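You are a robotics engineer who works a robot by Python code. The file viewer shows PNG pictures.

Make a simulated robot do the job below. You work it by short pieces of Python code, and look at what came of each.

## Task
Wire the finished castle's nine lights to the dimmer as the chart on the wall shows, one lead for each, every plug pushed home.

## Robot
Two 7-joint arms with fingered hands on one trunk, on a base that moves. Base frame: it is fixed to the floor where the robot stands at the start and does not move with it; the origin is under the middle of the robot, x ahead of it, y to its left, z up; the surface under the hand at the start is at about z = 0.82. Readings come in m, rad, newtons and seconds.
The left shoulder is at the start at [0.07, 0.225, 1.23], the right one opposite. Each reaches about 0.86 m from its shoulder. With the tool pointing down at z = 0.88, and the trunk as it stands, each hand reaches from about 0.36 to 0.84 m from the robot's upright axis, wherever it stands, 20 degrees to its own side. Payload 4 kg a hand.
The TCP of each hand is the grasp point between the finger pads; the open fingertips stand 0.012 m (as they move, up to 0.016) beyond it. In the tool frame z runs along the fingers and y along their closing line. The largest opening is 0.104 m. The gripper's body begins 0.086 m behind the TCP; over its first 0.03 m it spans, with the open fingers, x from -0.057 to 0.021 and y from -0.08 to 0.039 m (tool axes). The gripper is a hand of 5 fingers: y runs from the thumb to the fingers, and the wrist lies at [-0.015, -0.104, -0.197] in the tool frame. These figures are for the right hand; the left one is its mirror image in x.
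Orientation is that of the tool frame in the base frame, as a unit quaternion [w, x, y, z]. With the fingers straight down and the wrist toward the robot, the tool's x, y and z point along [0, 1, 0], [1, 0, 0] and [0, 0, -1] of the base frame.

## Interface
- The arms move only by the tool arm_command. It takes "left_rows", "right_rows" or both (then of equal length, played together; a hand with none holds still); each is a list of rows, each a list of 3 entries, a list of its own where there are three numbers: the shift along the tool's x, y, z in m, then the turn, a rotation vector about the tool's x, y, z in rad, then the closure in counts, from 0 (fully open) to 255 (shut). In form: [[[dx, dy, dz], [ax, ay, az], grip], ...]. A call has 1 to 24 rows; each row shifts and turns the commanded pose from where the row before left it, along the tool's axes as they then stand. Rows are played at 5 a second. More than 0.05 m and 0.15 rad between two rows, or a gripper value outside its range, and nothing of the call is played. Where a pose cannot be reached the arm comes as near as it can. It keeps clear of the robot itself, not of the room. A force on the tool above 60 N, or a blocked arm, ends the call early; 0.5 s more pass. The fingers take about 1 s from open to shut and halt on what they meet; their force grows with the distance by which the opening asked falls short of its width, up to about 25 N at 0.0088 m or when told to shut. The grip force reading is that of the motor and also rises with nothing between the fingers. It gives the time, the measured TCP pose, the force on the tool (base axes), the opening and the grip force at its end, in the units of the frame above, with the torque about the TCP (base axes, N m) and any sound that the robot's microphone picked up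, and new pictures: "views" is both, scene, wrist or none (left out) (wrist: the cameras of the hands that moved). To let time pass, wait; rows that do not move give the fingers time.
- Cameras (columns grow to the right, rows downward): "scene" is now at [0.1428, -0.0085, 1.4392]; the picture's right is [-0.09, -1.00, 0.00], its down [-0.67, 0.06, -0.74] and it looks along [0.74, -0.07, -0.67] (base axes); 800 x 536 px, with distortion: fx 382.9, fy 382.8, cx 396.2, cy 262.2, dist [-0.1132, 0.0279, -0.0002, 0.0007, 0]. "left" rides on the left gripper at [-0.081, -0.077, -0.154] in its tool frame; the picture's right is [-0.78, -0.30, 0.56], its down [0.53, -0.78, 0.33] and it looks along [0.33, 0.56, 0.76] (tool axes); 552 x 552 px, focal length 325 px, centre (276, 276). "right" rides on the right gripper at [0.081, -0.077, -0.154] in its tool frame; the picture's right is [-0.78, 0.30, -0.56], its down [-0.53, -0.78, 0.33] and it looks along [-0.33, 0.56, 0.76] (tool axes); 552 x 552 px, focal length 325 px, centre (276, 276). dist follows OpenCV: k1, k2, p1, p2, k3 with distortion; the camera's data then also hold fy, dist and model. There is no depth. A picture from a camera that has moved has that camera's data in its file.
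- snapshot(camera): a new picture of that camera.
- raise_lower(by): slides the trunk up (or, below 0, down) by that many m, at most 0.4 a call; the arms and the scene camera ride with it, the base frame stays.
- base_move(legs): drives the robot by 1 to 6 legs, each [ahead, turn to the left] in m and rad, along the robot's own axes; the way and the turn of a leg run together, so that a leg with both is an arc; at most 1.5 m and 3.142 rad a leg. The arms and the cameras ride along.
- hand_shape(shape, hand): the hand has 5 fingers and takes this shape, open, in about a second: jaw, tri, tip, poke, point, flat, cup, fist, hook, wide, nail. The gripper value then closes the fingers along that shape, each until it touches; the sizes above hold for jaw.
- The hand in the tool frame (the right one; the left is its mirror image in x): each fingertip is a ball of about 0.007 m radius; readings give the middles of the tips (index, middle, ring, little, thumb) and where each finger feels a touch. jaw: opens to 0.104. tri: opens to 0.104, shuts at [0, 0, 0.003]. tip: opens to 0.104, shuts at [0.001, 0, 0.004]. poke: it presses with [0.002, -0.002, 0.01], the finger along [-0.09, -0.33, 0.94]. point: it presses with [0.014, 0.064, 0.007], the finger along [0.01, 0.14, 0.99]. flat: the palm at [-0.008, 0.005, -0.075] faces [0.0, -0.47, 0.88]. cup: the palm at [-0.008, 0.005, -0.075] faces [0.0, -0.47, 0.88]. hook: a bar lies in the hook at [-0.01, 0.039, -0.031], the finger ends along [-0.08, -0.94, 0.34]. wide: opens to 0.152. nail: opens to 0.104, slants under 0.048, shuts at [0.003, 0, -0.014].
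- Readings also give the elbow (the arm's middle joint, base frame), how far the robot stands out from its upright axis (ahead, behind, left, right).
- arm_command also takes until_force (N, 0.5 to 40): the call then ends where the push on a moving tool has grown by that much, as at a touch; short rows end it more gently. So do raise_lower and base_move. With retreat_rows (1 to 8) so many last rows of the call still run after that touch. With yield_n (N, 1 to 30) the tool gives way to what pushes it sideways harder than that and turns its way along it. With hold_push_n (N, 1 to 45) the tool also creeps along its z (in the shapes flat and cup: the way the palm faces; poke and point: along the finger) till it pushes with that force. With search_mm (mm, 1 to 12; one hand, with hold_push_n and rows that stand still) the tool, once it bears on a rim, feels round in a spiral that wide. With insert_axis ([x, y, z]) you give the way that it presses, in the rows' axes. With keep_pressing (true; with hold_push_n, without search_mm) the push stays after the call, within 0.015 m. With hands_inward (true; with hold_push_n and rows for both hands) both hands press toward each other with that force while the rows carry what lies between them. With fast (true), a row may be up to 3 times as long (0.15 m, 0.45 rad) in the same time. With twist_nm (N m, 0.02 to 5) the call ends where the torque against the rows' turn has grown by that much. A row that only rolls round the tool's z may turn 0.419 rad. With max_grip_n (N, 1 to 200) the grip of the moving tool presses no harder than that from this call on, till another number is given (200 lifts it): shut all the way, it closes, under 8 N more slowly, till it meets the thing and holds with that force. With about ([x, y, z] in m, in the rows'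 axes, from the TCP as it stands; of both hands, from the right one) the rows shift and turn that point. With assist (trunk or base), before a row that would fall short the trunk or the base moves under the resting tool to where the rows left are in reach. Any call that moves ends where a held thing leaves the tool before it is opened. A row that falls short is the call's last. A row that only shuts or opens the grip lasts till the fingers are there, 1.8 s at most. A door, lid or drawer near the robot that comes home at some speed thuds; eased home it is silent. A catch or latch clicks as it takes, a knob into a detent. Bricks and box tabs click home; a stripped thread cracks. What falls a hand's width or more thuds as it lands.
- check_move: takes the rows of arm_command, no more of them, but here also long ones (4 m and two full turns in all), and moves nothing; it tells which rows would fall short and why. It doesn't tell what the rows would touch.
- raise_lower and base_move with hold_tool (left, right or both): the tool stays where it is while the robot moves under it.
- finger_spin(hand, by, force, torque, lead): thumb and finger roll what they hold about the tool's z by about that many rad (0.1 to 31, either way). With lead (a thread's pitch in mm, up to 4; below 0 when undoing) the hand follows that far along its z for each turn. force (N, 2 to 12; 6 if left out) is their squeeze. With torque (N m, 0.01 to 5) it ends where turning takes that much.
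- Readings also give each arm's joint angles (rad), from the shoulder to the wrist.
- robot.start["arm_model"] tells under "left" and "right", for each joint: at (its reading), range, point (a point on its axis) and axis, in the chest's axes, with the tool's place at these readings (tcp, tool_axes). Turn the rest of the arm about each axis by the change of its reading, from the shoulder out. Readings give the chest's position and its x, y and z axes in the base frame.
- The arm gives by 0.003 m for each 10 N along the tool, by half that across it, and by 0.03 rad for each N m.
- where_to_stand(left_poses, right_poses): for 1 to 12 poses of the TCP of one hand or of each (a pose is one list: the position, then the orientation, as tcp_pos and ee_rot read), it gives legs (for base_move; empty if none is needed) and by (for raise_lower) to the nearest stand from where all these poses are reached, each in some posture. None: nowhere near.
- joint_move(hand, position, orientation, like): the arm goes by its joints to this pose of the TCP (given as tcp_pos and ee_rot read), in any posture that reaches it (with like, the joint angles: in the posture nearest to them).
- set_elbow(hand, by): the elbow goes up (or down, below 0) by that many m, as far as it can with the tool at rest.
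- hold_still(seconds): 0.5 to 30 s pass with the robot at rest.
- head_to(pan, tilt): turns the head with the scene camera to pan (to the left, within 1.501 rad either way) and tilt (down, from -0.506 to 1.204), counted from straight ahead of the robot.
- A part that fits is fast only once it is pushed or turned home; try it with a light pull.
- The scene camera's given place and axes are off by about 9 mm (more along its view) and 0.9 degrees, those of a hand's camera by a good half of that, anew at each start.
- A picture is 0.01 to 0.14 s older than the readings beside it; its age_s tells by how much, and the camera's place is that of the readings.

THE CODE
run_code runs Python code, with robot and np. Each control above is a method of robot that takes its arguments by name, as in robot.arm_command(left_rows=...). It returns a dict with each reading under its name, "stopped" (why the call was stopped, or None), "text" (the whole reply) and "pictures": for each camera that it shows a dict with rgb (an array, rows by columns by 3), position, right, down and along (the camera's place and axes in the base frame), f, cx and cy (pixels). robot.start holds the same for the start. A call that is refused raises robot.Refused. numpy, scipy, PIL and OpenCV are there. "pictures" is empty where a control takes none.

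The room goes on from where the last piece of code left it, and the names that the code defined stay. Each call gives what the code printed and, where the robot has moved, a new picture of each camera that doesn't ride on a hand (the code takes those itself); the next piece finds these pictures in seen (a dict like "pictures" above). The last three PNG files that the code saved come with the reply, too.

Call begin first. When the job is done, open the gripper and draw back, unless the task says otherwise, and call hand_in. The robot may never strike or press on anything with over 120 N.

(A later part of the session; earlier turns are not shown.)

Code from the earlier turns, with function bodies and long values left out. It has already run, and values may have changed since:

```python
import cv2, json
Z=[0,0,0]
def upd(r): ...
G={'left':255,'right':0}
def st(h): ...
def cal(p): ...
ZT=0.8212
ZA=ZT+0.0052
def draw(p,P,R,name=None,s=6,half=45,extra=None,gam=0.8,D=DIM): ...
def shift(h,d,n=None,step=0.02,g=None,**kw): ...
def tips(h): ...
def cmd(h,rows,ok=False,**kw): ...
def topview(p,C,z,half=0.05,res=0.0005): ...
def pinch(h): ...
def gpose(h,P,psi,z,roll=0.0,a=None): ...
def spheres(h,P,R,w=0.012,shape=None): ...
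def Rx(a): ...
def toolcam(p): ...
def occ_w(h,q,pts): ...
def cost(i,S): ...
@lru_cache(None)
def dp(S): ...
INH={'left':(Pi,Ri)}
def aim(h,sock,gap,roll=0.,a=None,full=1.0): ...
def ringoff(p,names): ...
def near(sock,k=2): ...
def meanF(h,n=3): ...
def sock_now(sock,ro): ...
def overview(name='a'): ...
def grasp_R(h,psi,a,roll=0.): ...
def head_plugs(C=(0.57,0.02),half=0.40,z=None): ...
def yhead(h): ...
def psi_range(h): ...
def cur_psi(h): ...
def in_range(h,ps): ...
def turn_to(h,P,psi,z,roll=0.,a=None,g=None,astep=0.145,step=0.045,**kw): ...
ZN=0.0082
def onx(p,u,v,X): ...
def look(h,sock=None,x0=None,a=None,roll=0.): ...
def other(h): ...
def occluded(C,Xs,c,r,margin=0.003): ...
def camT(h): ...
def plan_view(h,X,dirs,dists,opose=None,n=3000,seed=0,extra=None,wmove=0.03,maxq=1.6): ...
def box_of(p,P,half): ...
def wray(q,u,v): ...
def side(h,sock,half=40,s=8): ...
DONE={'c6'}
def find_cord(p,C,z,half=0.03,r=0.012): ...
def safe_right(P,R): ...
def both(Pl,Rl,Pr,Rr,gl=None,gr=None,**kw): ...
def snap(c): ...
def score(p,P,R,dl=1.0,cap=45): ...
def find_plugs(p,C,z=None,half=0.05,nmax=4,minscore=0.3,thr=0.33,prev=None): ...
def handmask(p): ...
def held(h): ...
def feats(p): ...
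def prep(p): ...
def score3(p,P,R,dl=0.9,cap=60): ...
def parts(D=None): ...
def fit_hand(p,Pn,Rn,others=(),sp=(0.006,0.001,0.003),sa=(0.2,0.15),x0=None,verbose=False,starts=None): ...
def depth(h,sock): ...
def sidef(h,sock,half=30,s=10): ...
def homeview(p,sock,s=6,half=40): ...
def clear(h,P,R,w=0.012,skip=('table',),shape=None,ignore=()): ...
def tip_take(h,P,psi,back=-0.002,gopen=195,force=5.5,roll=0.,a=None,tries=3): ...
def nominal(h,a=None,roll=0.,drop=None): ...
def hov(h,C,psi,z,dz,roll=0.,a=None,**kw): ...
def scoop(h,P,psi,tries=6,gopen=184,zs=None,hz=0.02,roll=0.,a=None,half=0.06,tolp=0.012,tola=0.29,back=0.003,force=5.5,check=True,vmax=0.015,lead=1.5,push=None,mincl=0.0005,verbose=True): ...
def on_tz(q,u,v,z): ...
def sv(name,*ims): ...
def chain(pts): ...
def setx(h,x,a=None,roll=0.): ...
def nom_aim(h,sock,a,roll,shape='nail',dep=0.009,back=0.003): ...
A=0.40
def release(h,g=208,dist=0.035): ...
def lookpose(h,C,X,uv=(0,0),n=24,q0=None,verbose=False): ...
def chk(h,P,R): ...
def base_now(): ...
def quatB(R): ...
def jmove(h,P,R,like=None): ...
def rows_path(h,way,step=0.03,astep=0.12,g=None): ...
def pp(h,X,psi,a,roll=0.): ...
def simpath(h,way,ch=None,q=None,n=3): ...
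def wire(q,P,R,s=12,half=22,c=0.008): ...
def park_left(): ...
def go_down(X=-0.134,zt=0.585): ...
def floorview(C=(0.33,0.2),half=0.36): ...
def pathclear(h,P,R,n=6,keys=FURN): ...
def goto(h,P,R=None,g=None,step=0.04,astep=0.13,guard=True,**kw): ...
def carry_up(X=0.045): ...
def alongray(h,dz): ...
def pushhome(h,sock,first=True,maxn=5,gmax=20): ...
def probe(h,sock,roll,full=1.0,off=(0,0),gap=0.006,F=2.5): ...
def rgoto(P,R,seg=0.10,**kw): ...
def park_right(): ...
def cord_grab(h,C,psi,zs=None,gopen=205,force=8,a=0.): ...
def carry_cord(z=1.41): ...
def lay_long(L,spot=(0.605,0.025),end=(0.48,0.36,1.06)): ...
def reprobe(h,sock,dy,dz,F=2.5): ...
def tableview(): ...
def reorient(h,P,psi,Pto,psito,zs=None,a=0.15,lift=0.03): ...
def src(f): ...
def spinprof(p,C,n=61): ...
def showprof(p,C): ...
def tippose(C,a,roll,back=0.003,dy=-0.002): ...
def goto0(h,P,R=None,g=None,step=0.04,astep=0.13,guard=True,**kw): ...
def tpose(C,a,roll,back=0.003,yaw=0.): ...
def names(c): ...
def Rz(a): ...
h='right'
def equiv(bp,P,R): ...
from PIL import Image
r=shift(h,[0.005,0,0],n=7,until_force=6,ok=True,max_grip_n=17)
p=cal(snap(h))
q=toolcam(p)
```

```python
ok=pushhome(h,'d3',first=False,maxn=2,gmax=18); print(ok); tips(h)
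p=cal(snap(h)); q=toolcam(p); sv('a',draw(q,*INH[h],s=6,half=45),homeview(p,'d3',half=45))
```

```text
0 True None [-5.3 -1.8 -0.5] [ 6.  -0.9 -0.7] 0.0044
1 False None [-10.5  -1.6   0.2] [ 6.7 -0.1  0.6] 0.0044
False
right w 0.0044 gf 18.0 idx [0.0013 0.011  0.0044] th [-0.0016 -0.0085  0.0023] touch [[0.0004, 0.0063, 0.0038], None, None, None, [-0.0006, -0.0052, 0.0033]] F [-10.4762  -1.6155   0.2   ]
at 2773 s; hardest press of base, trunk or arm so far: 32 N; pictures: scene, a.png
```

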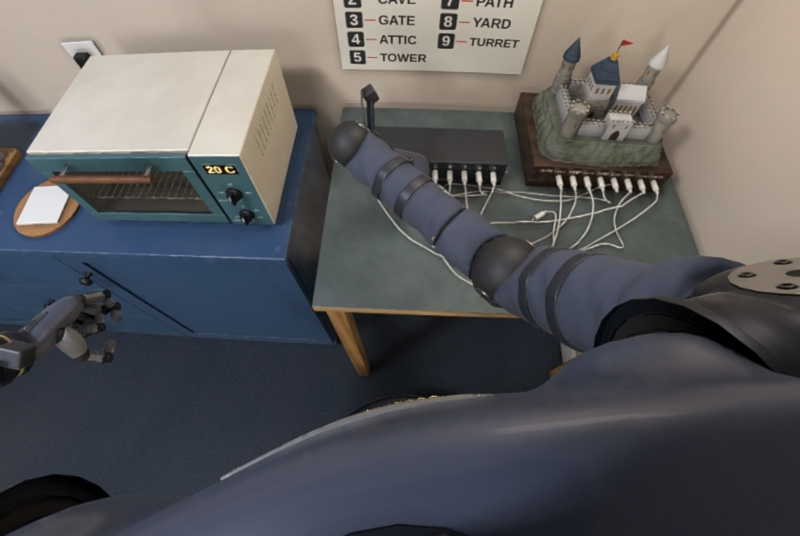

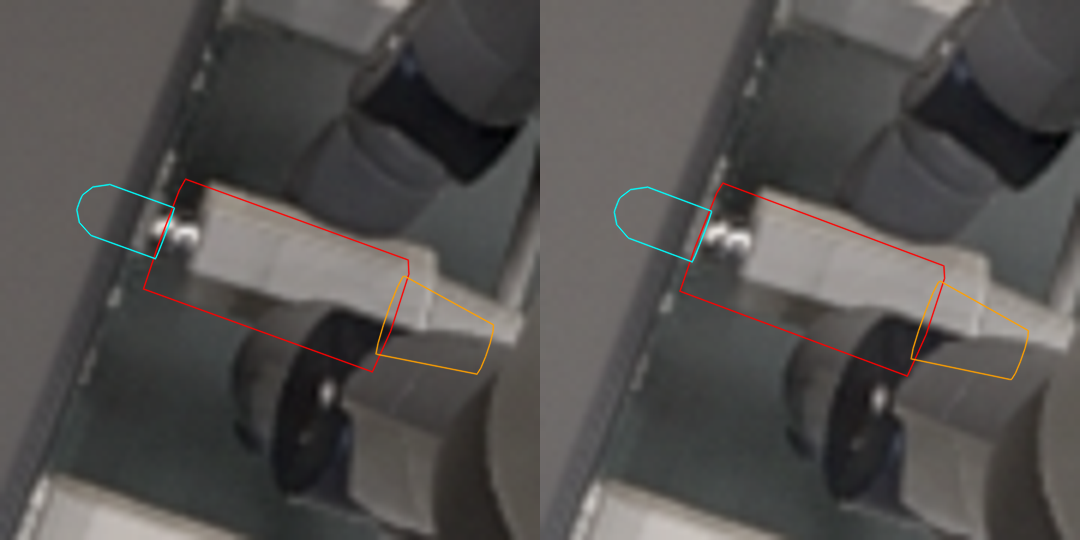

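```python
ok=pushhome(h,'d3',first=False,maxn=1,gmax=19); print(ok); tips(h)
p=cal(snap(h)); q=toolcam(p); sv('a',draw(q,*INH[h],s=6,half=45),homeview(p,'d3',half=45))
```

```text
0 False None [-16.3  -1.6   0.1] [7.9 1.3 0. ] 0.0036
False
right w 0.0036 gf 18.9 idx [0.0013 0.011  0.0044] th [-0.0015 -0.011   0.0029] touch [[0.0001, 0.0067, 0.0043], None, None, None, [-0.0019, -0.0051, 0.0029]] F [-16.3456  -1.6099   0.1   ]
at 2774 s; hardest press of base, trunk or arm so far: 32 N; pictures: scene, a.png
```

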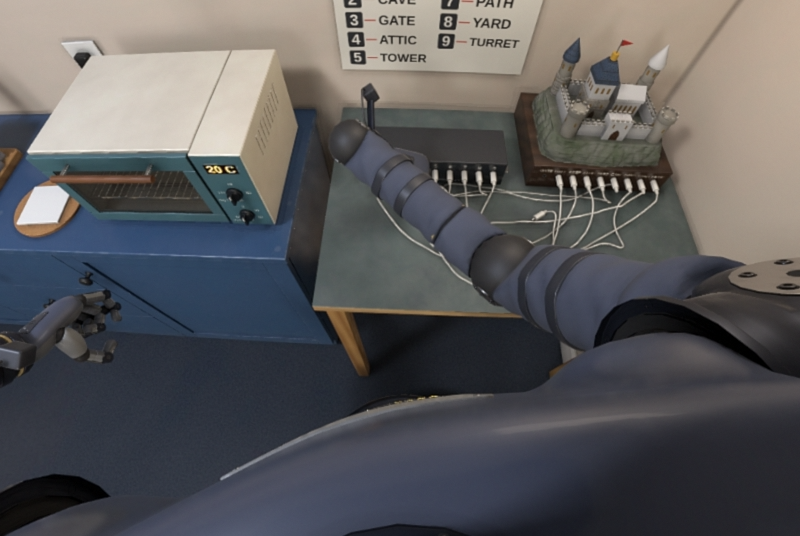

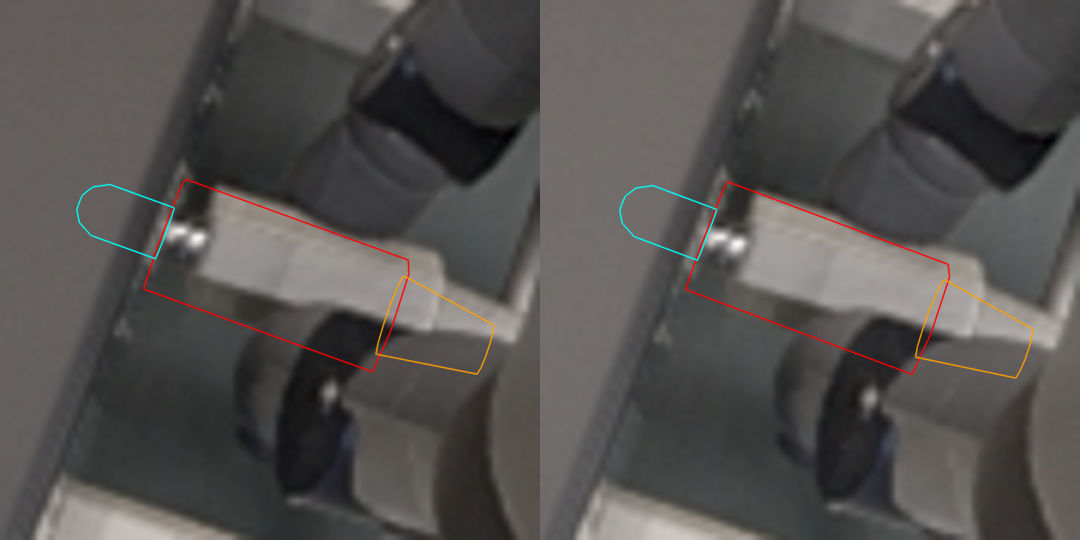

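```python
r=shift(h,[0.0,0.0015,0.0],n=3,ok=True); print(r.get('heard'),depth(h,'d3').round(1), r.get(h+'_wrist_torque')); tips(h)
p=cal(snap(h)); q=toolcam(p); sv('a',draw(q,*INH[h],s=6,half=45),homeview(p,'d3',half=45))
print(r['text'])
```

```text
snap [11.2  2.   0.8] None
right w 0.0035 gf 18.8 idx [0.0013 0.011  0.0044] th [-0.0013 -0.0095  0.0029] touch [[0.0005, 0.0071, 0.0043], None, None, None, [-0.001, -0.0049, 0.0029]] F [-11.936   -1.3347   0.5   ]
clock: 2774.9
left_tcp_pos: [0.3996, 0.6431, 0.9354]
left_ee_rot: [0.127, 0.676, 0.716, -0.12]
left_wrist_force: [0.5, -0.2, 0.2]
left_torque: [0.05, -0.03, 0.0]
left_grip_width: 0.0298
left_grasp_force: 0.0
left_shape: nail
left_fingertips: [[-0.0021, 0.0222, -0.0139], [0.008, -0.0035, -0.0489], [0.0241, -0.0074, -0.0541], [0.0355, -0.0092, -0.0614], [-0.0021, -0.0227, -0.0149]]
left_joint angles: [1.119, 1.632, -1.84, 2.012, 1.466, -0.202, 0.274]
left_elbow: [0.0569, 0.7709, 1.3065]
right_tcp_pos: [0.7171, 0.1478, 0.8637]
right_ee_rot: [-0.035, 0.974, -0.092, 0.204]
right_wrist_force: [-12.0, 0.5, 0.5]
right_torque: [0.02, 0.05, -0.05]
right_grip_width: 0.0035
right_grasp_force: 18.8
right_shape: tip
right_fingertips: [[0.0013, 0.011, 0.0044], [-0.008, -0.0025, -0.0586], [-0.0246, -0.004, -0.0654], [-0.0379, -0.0058, -0.0702], [-0.0013, -0.0095, 0.0029]]
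right_touch: [[0.0005, 0.0071, 0.0043], -, -, -, [-0.001, -0.0049, 0.0029]]
right_joint angles: [0.595, -0.012, -0.543, 1.101, -0.354, -1.798, 2.473]
right_elbow: [0.397, 0.0594, 1.0485]
right joints allow a turn about the tool's z of: [1.047, -6.283]
trunk travel left (down, up): [-0.808, 0.132]
robot x, y, heading: [0.0928, 0.2107, 0.188]
stands out: [0.615, 0.27, 0.62, 0.308]
chest position: [0.0917, 0.2147, 1.3132]
chest axes: [[0.9826, 0.1859, 0.002], [-0.1859, 0.9826, -0.0006], [-0.0021, 0.0002, 1.0]]
head pan, tilt: [-0.3, 1.1]
heard: snap
hardest press of base, trunk or arm so far: 32 N
stops so far: 1
at 2775 s; hardest press of base, trunk or arm so far: 32 N; pictures: scene, a.png
```

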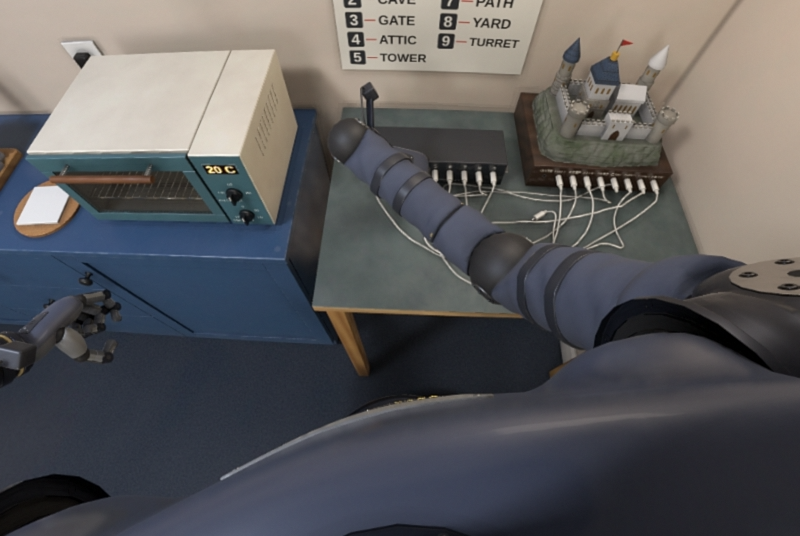

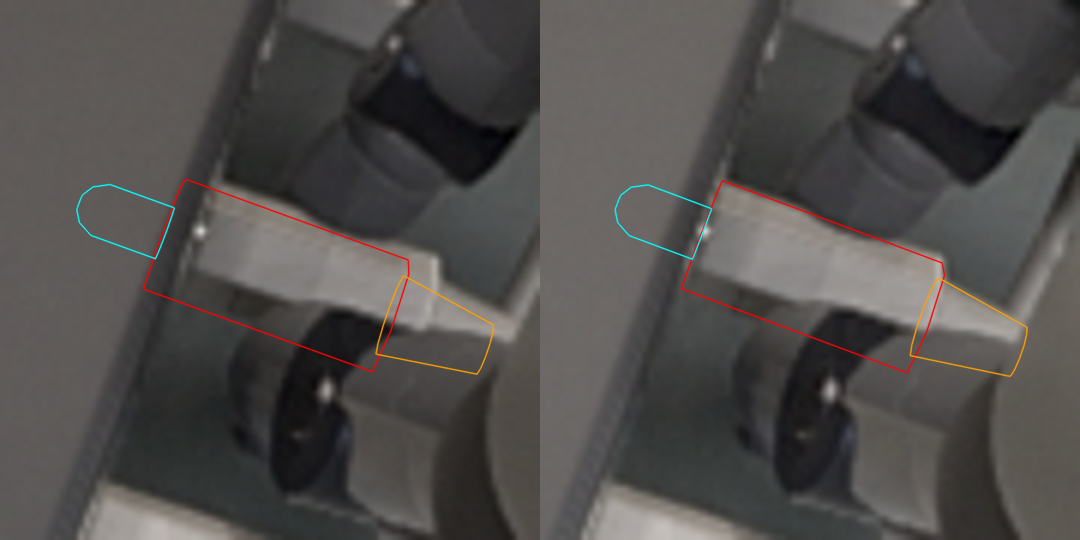

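```python
release(h,g=219); DONE.add('d3')
r=shift(h,[-0.02,0,0.03],n=2,ok=True)
p=cal(snap(h)); sv('a',homeview(p,'d3',half=60))
Image.fromarray(p['rgb']).save('b.png')
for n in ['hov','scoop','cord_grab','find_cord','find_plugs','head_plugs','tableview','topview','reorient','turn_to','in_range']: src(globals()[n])
```

```text
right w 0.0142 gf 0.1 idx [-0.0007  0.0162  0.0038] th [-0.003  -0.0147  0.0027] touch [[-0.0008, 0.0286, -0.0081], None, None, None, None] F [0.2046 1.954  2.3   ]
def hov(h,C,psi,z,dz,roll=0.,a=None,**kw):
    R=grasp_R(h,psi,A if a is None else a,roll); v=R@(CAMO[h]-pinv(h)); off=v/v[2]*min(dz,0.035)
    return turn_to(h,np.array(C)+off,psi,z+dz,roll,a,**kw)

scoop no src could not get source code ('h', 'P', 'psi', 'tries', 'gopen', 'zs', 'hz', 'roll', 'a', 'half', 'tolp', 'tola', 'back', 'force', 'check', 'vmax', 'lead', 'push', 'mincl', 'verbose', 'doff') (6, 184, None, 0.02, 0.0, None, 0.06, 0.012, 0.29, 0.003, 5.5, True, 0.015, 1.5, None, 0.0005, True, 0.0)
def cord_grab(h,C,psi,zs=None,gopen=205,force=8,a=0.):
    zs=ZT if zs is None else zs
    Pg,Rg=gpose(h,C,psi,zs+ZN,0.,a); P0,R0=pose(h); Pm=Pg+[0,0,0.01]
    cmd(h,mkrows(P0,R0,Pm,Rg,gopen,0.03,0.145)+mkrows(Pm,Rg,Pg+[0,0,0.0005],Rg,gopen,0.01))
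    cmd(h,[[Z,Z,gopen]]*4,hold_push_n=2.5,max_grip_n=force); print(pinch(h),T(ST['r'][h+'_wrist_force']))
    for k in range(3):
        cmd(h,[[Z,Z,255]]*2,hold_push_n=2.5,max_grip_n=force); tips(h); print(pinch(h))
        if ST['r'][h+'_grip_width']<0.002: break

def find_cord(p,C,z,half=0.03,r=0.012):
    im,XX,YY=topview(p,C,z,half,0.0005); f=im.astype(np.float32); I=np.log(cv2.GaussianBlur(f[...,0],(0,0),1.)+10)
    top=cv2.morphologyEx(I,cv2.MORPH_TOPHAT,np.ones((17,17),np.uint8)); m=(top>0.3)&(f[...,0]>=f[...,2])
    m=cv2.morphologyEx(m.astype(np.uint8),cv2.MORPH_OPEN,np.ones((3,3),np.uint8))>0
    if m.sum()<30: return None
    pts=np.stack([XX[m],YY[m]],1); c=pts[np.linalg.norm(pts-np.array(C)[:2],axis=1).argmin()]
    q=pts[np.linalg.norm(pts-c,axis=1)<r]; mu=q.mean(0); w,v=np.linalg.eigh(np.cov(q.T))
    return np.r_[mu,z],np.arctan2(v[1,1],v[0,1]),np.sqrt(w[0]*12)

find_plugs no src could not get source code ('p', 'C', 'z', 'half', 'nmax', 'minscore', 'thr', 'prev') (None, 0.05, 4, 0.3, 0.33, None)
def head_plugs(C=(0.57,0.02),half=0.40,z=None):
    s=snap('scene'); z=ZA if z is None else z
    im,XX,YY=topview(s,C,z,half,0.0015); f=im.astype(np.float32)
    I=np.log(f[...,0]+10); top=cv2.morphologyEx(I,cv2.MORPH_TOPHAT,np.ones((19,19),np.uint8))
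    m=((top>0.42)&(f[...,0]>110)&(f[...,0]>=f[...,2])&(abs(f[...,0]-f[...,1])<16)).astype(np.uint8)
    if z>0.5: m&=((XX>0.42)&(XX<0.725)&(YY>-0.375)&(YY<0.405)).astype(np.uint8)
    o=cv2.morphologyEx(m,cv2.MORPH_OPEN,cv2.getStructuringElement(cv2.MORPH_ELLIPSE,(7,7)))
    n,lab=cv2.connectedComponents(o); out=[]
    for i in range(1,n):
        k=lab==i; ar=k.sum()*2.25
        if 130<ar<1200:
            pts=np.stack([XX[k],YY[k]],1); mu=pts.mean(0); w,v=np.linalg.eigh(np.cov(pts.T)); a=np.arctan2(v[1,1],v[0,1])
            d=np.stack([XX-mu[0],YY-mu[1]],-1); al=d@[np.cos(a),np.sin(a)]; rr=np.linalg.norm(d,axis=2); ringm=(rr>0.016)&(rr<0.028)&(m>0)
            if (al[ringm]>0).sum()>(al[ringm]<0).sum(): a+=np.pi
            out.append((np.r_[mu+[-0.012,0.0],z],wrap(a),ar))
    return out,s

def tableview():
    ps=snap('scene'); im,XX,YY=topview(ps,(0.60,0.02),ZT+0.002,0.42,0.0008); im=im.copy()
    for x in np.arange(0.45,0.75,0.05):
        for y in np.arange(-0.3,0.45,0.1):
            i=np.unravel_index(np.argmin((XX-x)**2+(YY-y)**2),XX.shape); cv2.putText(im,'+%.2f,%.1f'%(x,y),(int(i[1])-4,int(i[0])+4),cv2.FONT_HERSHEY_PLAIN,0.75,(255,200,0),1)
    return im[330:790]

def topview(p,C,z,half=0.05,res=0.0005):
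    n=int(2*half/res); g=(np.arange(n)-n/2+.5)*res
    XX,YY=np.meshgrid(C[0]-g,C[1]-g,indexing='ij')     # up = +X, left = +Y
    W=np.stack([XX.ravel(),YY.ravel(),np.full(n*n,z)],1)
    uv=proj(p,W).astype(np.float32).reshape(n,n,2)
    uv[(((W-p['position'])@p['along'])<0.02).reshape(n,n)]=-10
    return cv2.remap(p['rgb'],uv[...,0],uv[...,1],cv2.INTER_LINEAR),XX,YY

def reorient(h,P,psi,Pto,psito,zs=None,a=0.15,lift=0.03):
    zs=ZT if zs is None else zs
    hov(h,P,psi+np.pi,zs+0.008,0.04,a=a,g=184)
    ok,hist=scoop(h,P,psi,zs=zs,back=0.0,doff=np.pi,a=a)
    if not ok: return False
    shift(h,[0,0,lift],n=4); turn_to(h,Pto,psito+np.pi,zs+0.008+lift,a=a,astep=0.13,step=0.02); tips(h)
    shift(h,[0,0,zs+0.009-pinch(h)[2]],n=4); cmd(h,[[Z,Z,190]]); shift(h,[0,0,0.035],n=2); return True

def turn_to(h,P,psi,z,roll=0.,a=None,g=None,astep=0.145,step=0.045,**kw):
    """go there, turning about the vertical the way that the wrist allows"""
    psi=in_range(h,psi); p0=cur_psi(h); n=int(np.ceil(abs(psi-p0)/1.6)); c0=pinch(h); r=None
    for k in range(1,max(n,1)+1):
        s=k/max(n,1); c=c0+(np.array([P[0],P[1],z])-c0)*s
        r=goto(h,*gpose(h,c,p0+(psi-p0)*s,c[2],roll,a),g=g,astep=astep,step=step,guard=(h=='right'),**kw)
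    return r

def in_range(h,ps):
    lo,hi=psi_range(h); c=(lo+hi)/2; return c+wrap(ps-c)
at 2780 s; hardest press of base, trunk or arm so far: 32 N; pictures: scene, a.png, b.png
```

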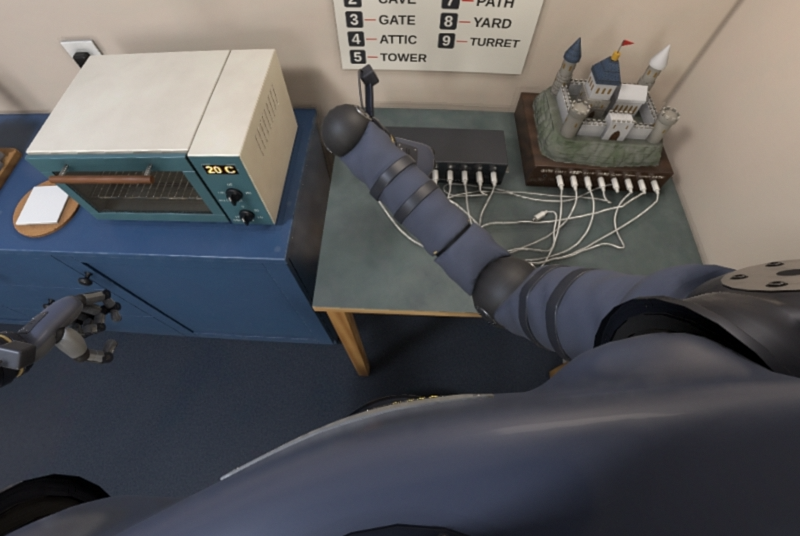

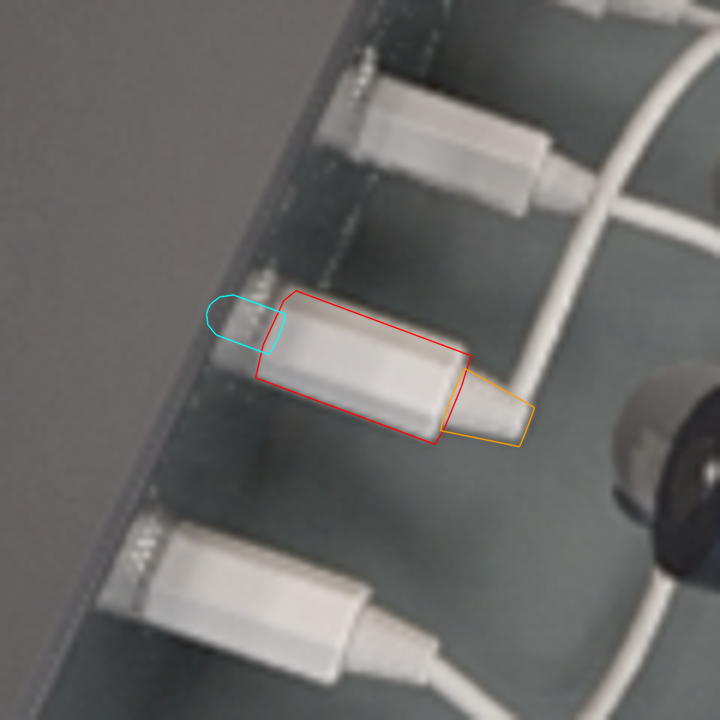

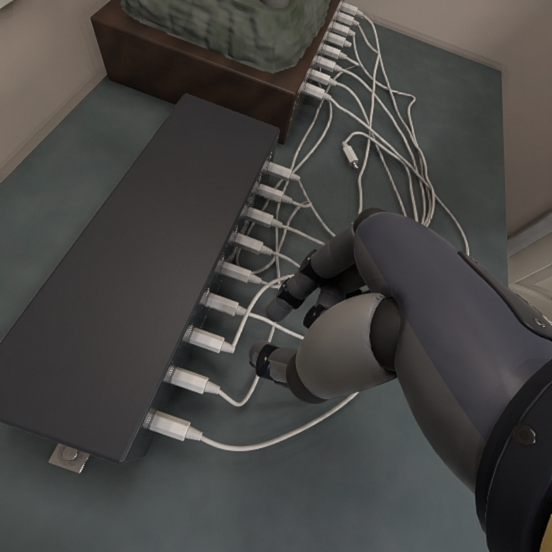

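```python
r=shift(h,[-0.04,-0.02,0.04],n=2,ok=True)
upd(robot.hand_shape(shape='nail',hand='right')); G[h]=0
print(psi_range(h), cur_psi(h), A)
C=np.array([0.61,-0.02,ZA])
hov(h,C,np.radians(60),ZA,0.07,g=184); st(h)
p=cal(snap(h)); res=find_plugs(p,C,half=0.06); print(res)
Image.fromarray(p['rgb']).save('b.png')
im,XX,YY=topview(p,C,ZA,0.09,0.00025); Image.fromarray(im).save('a.png')
Image.fromarray(tableview()).save('c.png')
```

```text
(np.float64(-0.6108652381980153), np.float64(5.061454830783556)) -0.011128816263029861 0.4
right P [ 0.5973 -0.005   0.8842] F [ 0.1903 -0.5778 -0.5   ] w 0.0283 gf 0.1 elb [ 0.2096 -0.2072  1.088 ] q [-0.407, 0.777, 0.031, 2.04, 0.18, -0.988, 1.468] t 2783.6
[(array([ 0.6217, -0.0311,  0.8264]), np.float64(2.192439090466671), np.float64(0.7314260516231746), np.float64(0.6375992510789885))]
at 2784 s; hardest press of base, trunk or arm so far: 32 N; pictures: scene, b.png, a.png, c.png
```

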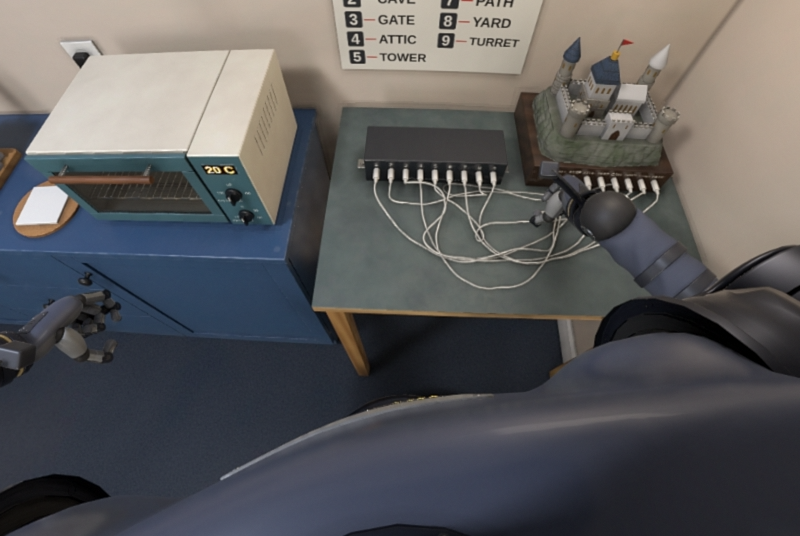

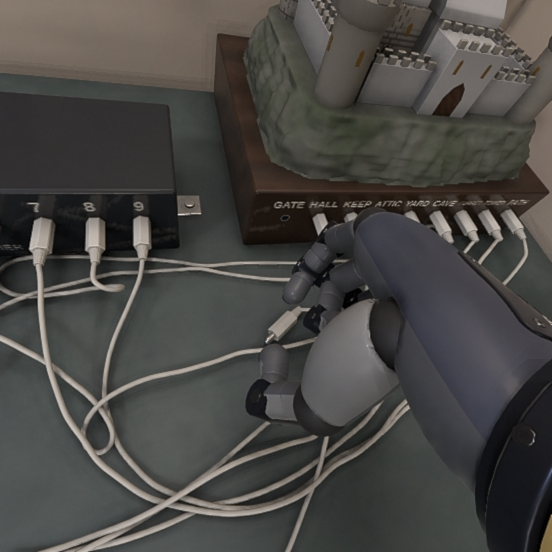

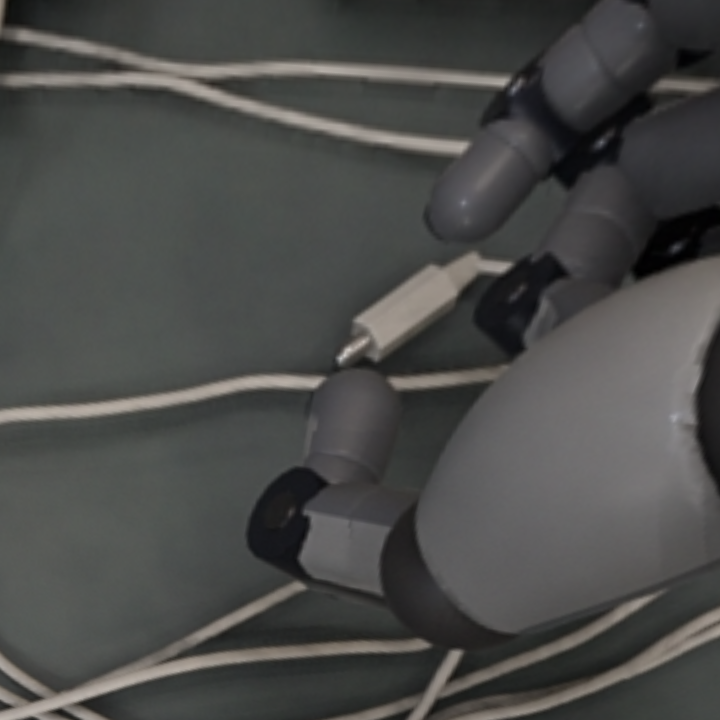

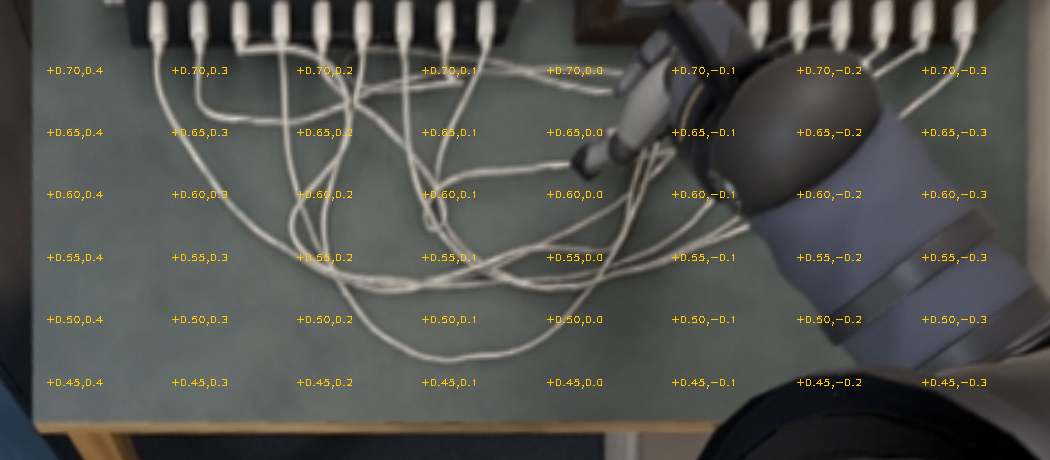

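```python
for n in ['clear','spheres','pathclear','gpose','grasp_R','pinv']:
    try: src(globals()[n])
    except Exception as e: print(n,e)
PL=res[0][0]; psi=res[0][1]
for dps in (0,-0.25,-0.45):
    for a in (0.4,0.25):
        Pg,Rg=gpose(h,PL-0.003*np.array([np.cos(psi),np.sin(psi),0]),psi+dps,ZT+ZN,0.,a)
        print(dps,a,clear(h,Pg,Rg,0.028))
```

```text
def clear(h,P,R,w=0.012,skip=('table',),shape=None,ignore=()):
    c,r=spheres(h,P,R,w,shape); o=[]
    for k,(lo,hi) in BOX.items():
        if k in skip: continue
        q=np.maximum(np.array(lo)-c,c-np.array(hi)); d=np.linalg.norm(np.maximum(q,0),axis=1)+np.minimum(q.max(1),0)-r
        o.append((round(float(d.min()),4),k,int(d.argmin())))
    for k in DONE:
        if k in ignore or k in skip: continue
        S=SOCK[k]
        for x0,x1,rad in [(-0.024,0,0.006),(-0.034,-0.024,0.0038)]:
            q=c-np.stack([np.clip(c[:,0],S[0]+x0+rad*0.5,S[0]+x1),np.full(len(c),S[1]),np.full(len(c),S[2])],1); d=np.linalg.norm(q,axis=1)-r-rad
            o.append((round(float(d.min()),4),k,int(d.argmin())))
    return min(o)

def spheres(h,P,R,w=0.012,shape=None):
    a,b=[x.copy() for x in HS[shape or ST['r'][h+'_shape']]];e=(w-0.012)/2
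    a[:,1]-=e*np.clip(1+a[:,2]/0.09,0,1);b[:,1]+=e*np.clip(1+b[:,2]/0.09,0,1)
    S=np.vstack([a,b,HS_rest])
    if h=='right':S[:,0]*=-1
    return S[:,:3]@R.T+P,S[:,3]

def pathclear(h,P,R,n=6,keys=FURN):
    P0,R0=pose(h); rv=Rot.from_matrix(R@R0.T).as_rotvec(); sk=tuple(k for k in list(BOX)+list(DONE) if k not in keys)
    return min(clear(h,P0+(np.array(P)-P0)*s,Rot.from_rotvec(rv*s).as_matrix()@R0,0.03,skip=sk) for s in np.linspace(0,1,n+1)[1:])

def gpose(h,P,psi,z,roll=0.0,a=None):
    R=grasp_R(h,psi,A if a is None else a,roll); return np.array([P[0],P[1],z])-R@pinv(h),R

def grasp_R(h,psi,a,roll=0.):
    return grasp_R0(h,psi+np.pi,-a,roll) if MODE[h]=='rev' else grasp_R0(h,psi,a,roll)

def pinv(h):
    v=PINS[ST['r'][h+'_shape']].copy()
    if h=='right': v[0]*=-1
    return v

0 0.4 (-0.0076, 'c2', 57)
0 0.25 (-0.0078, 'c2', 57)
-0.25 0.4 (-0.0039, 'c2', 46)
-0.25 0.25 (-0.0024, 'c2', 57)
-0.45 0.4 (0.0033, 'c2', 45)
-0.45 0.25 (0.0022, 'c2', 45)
at 2784 s; hardest press of base, trunk or arm so far: 32 N; pictures: none, as the robot has not moved
```

```python
turn_to(h,(0.53,-0.10),np.radians(20),ZA+0.09); st(h)
p=cal(snap(h)); res=find_plugs(p,PL,half=0.05,prev=psi); print(res)
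Image.fromarray(p['rgb']).resize((1104,1104),Image.BICUBIC).save('b.png')
im,XX,YY=topview(p,(0.60,-0.03),ZA,0.11,0.00025); im=im.copy()
for x in np.arange(0.52,0.70,0.04):
    for y in np.arange(-0.12,0.08,0.04):
        i=np.unravel_index(np.argmin((XX-x)**2+(YY-y)**2),XX.shape); cv2.putText(im,'+%.2f,%.2f'%(x,y),(int(i[1])-4,int(i[0])+4),cv2.FONT_HERSHEY_PLAIN,0.8,(255,200,0),1)
Image.fromarray(im).save('a.png')
```

```text
right P [ 0.5334 -0.1001  0.902 ] F [-0.266  -0.2434  0.2   ] w 0.0287 gf 0.1 elb [ 0.1243 -0.1613  1.0564] q [-0.55, 0.492, 0.25, 2.211, -0.14, -1.41, 1.822] t 2785.1
[(array([ 0.6226, -0.0308,  0.8264]), np.float64(2.1925702018965847), np.float64(0.6986115736755363), np.float64(0.6003043802893244))]
at 2785 s; hardest press of base, trunk or arm so far: 32 N; pictures: scene, b.png, a.png
```

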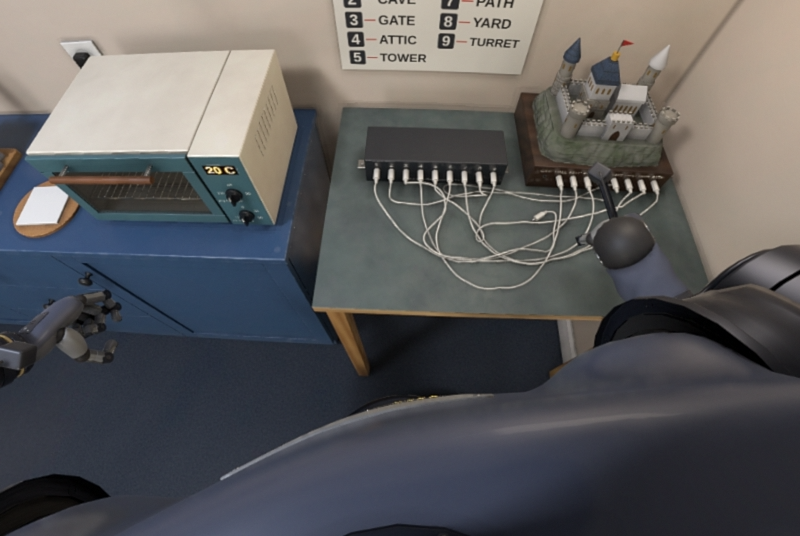

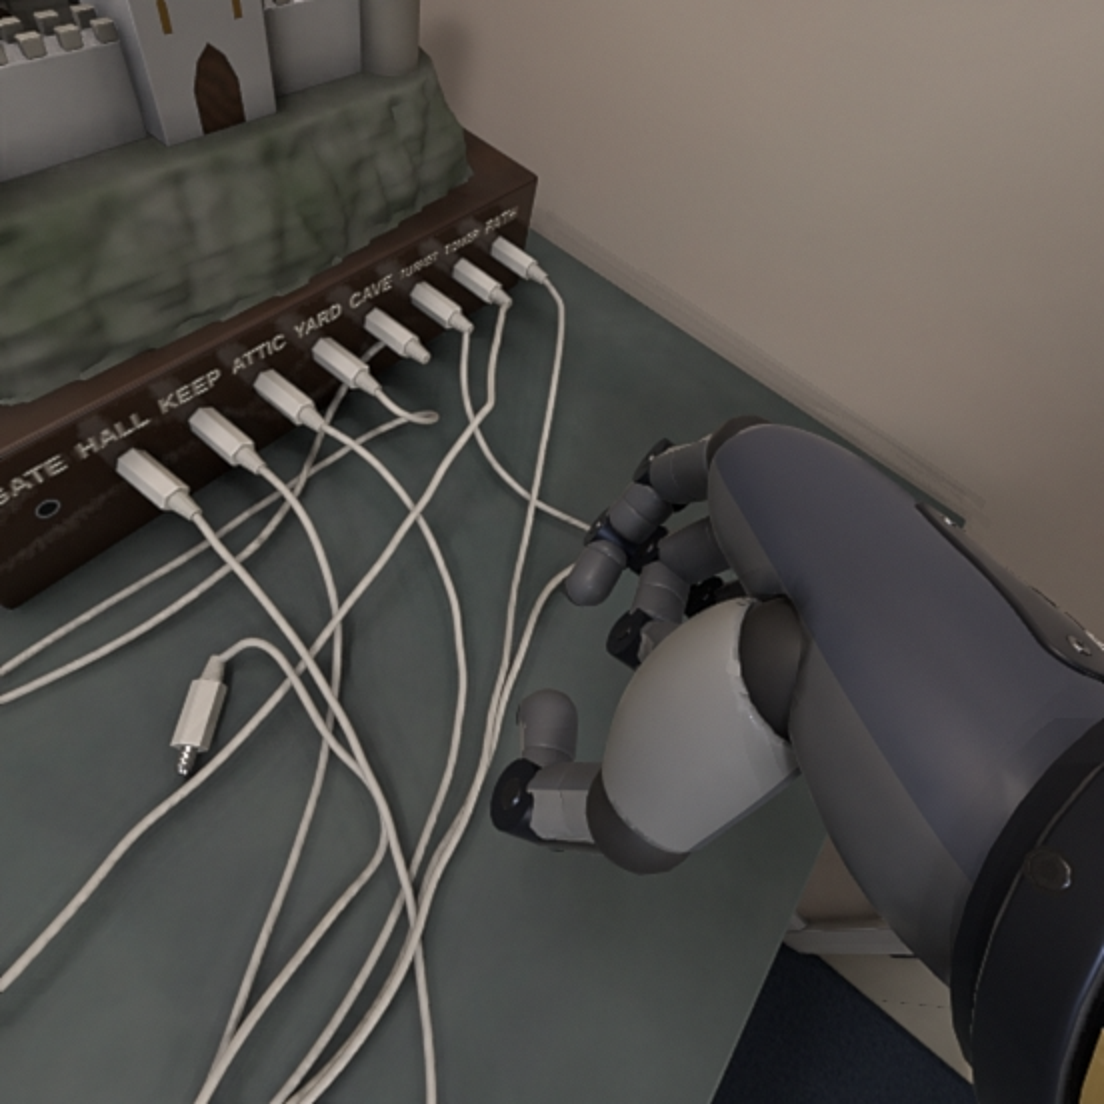

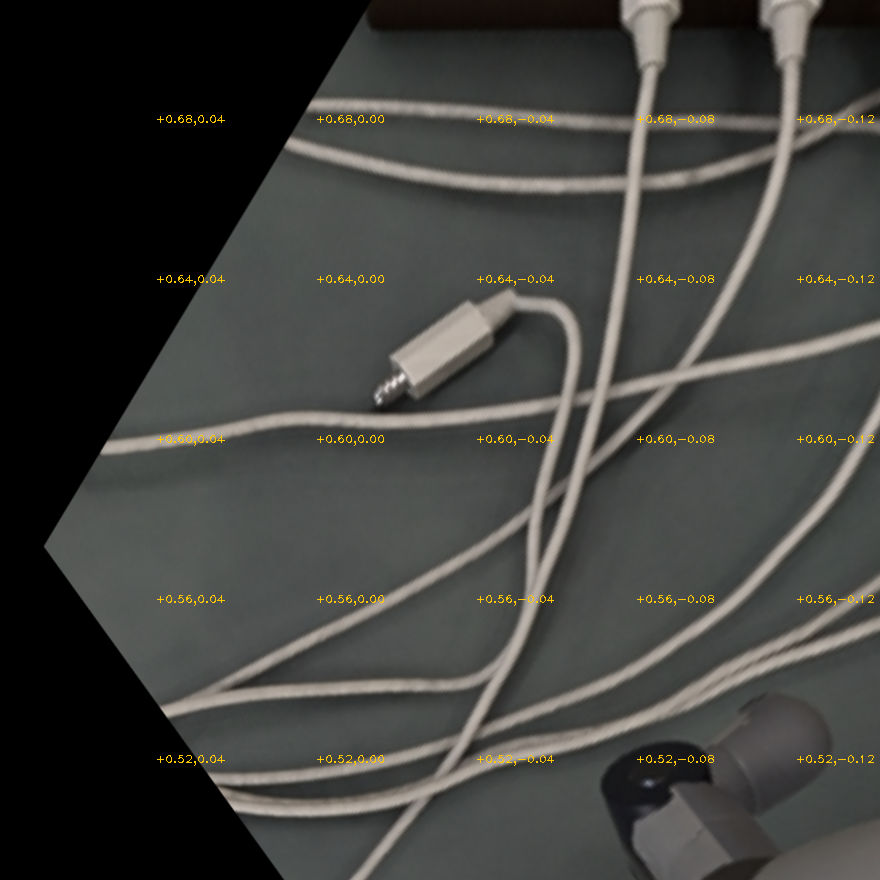

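```python
fc=find_cord(p,(0.604,0.008),ZT+0.0016,half=0.02); print(fc)
for hd in (60,75,90):
    Pg,Rg=gpose(h,fc[0],np.radians(hd),ZT+ZN,0.,0.); print(hd,clear(h,Pg,Rg,0.02), chk(h,Pg,Rg)[:60])
PL=res[0][0]; psi=res[0][1]
for bk in (0.003,0.0,-0.004):
  for dps in (-0.45,-0.6):
    for a in (0.4,0.25):
        Pg,Rg=gpose(h,PL-bk*np.array([np.cos(psi),np.sin(psi),0]),psi+dps,ZT+ZN,0.,a)
        print(bk,dps,a,clear(h,Pg,Rg,0.028))
```

```text
(array([0.6061, 0.0083, 0.8228]), np.float64(1.6562105389629123), np.float64(0.003963516851232911))
60 (0.0218, 'apron', 0) every row is in reach
right fingertips at the last pose, as 
75 (0.0218, 'apron', 0) every row is in reach
right fingertips at the last pose, as 
90 (0.0218, 'apron', 0) every row is in reach
right fingertips at the last pose, as 
0.003 -0.45 0.4 (0.0025, 'c2', 45)
0.003 -0.45 0.25 (0.0014, 'c2', 45)
0.003 -0.6 0.4 (0.0089, 'c2', 45)
0.003 -0.6 0.25 (0.0068, 'c2', 45)
0.0 -0.45 0.4 (0.0034, 'c2', 46)
0.0 -0.45 0.25 (0.0039, 'c2', 45)
0.0 -0.6 0.4 (0.0101, 'c2', 45)
0.0 -0.6 0.25 (0.0086, 'c2', 45)
-0.004 -0.45 0.4 (0.0047, 'c2', 46)
-0.004 -0.45 0.25 (0.0073, 'c2', 45)
-0.004 -0.6 0.4 (0.0121, 'c2', 45)
-0.004 -0.6 0.25 (0.0113, 'c2', 45)
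at 2785 s; hardest press of base, trunk or arm so far: 32 N; pictures: scene
```

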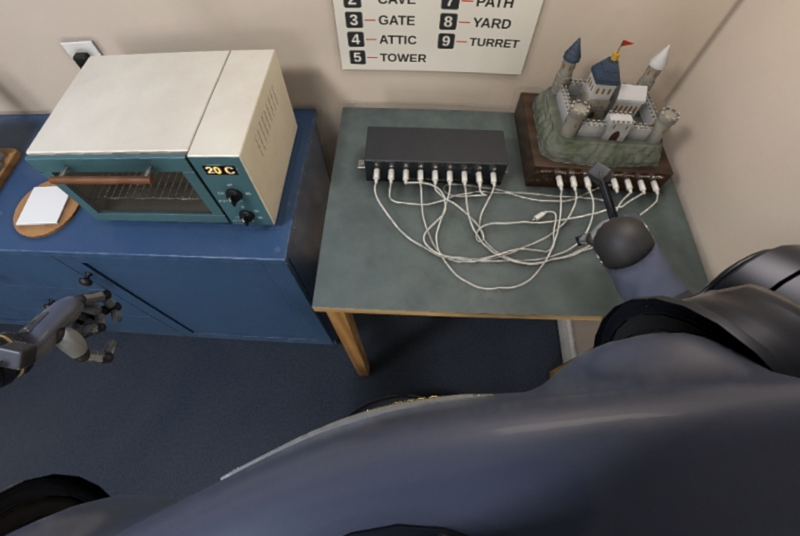

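```python
Cc=np.array([0.606,0.004,ZT])
turn_to(h,Cc,np.radians(85),ZT+0.045,a=0.,g=205)
cord_grab(h,Cc,np.radians(85),force=5)
r=shift(h,[0,0,0.005],n=2,ok=True); r=shift(h,[-0.036,-0.008,0],n=6,ok=True); tips(h)
p=cal(snap(h)); Image.fromarray(p['rgb']).resize((1104,1104),Image.BICUBIC).save('b.png')
```

```text
[0.607  0.0026 0.8283] [-0.0079  0.7071  1.3   ]
right w 0.0 gf 5.5 idx [ 0.0039  0.0038 -0.0146] th [ 0.0033 -0.0094 -0.0152] touch [[0.0071, 0.0072, -0.0068], None, None, None, None] F [ 0.9352 -0.1593  1.5   ]
[0.6073 0.0026 0.8281]
right w 0.0 gf 5.0 idx [ 0.0039  0.0038 -0.0146] th [ 0.0033 -0.0094 -0.0152] touch None F [-1.3915  0.4937 -0.2   ]
at 2794 s; hardest press of base, trunk or arm so far: 32 N; pictures: scene, b.png
```

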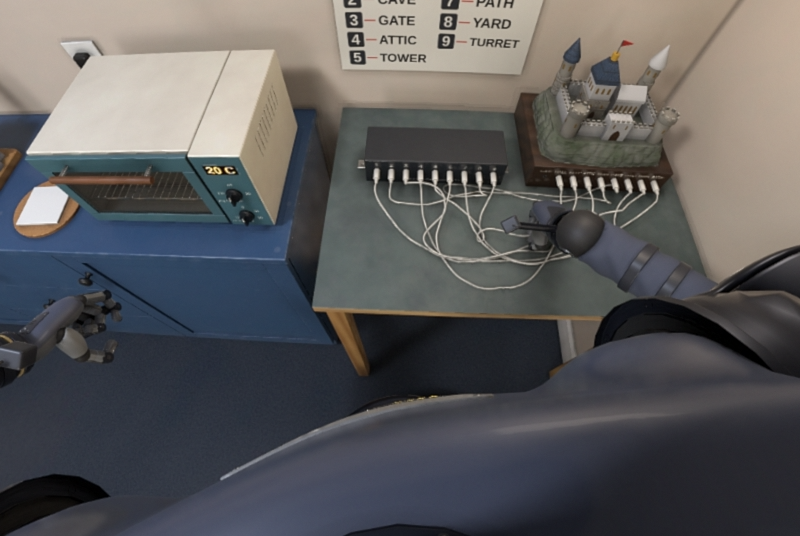

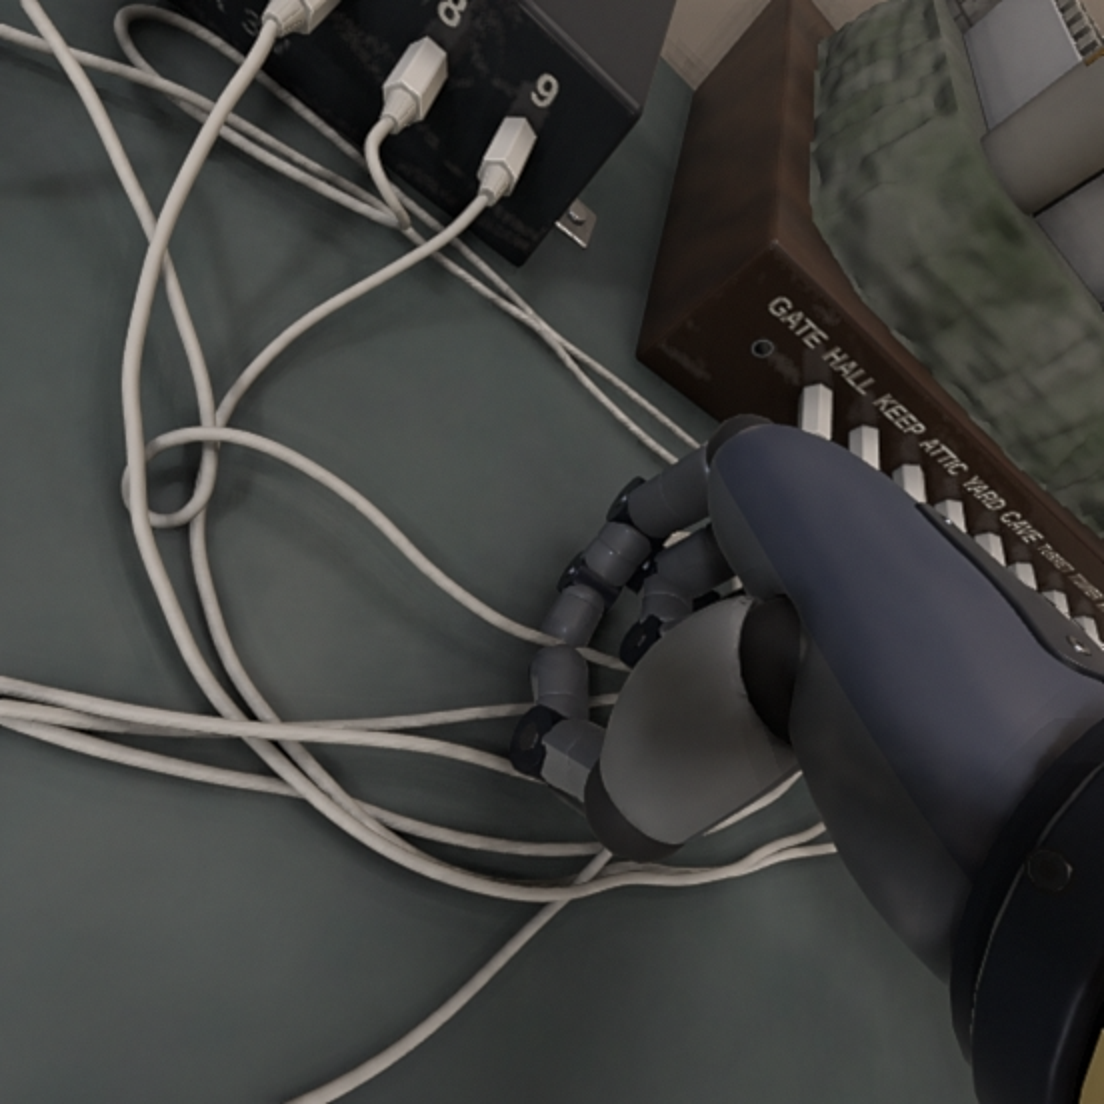

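```python
r=shift(h,[0,0,-0.003],n=1,ok=True); cmd(h,[[Z,Z,200]],ok=True); r=shift(h,[0,0,0.05],n=3,ok=True)
turn_to(h,(0.56,-0.07),np.radians(45),ZA+0.075,g=184)
p=cal(snap(h)); res=find_plugs(p,PL,half=0.05,prev=psi); print(res)
def gridview(p,C=(0.60,-0.03),half=0.11):
    im,XX,YY=topview(p,C,ZA,half,0.00025); im=im.copy()
    for x in np.arange(0.44,0.72,0.04):
        for y in np.arange(-0.2,0.2,0.04):
            if abs(x-C[0])>half-0.005 or abs(y-C[1])>half-0.005: continue
            i=np.unravel_index(np.argmin((XX-x)**2+(YY-y)**2),XX.shape); cv2.putText(im,'+%.2f,%.2f'%(x,y),(int(i[1])-4,int(i[0])+4),cv2.FONT_HERSHEY_PLAIN,0.8,(255,200,0),1)
    return im
Image.fromarray(gridview(p)).save('a.png')
```

```text
[(array([ 0.6389, -0.009 ,  0.8264]), np.float64(0.13779525499530143), np.float64(0.7719121393808794), np.float64(0.5757958016850082))]
at 2799 s; hardest press of base, trunk or arm so far: 32 N; pictures: scene, a.png
```

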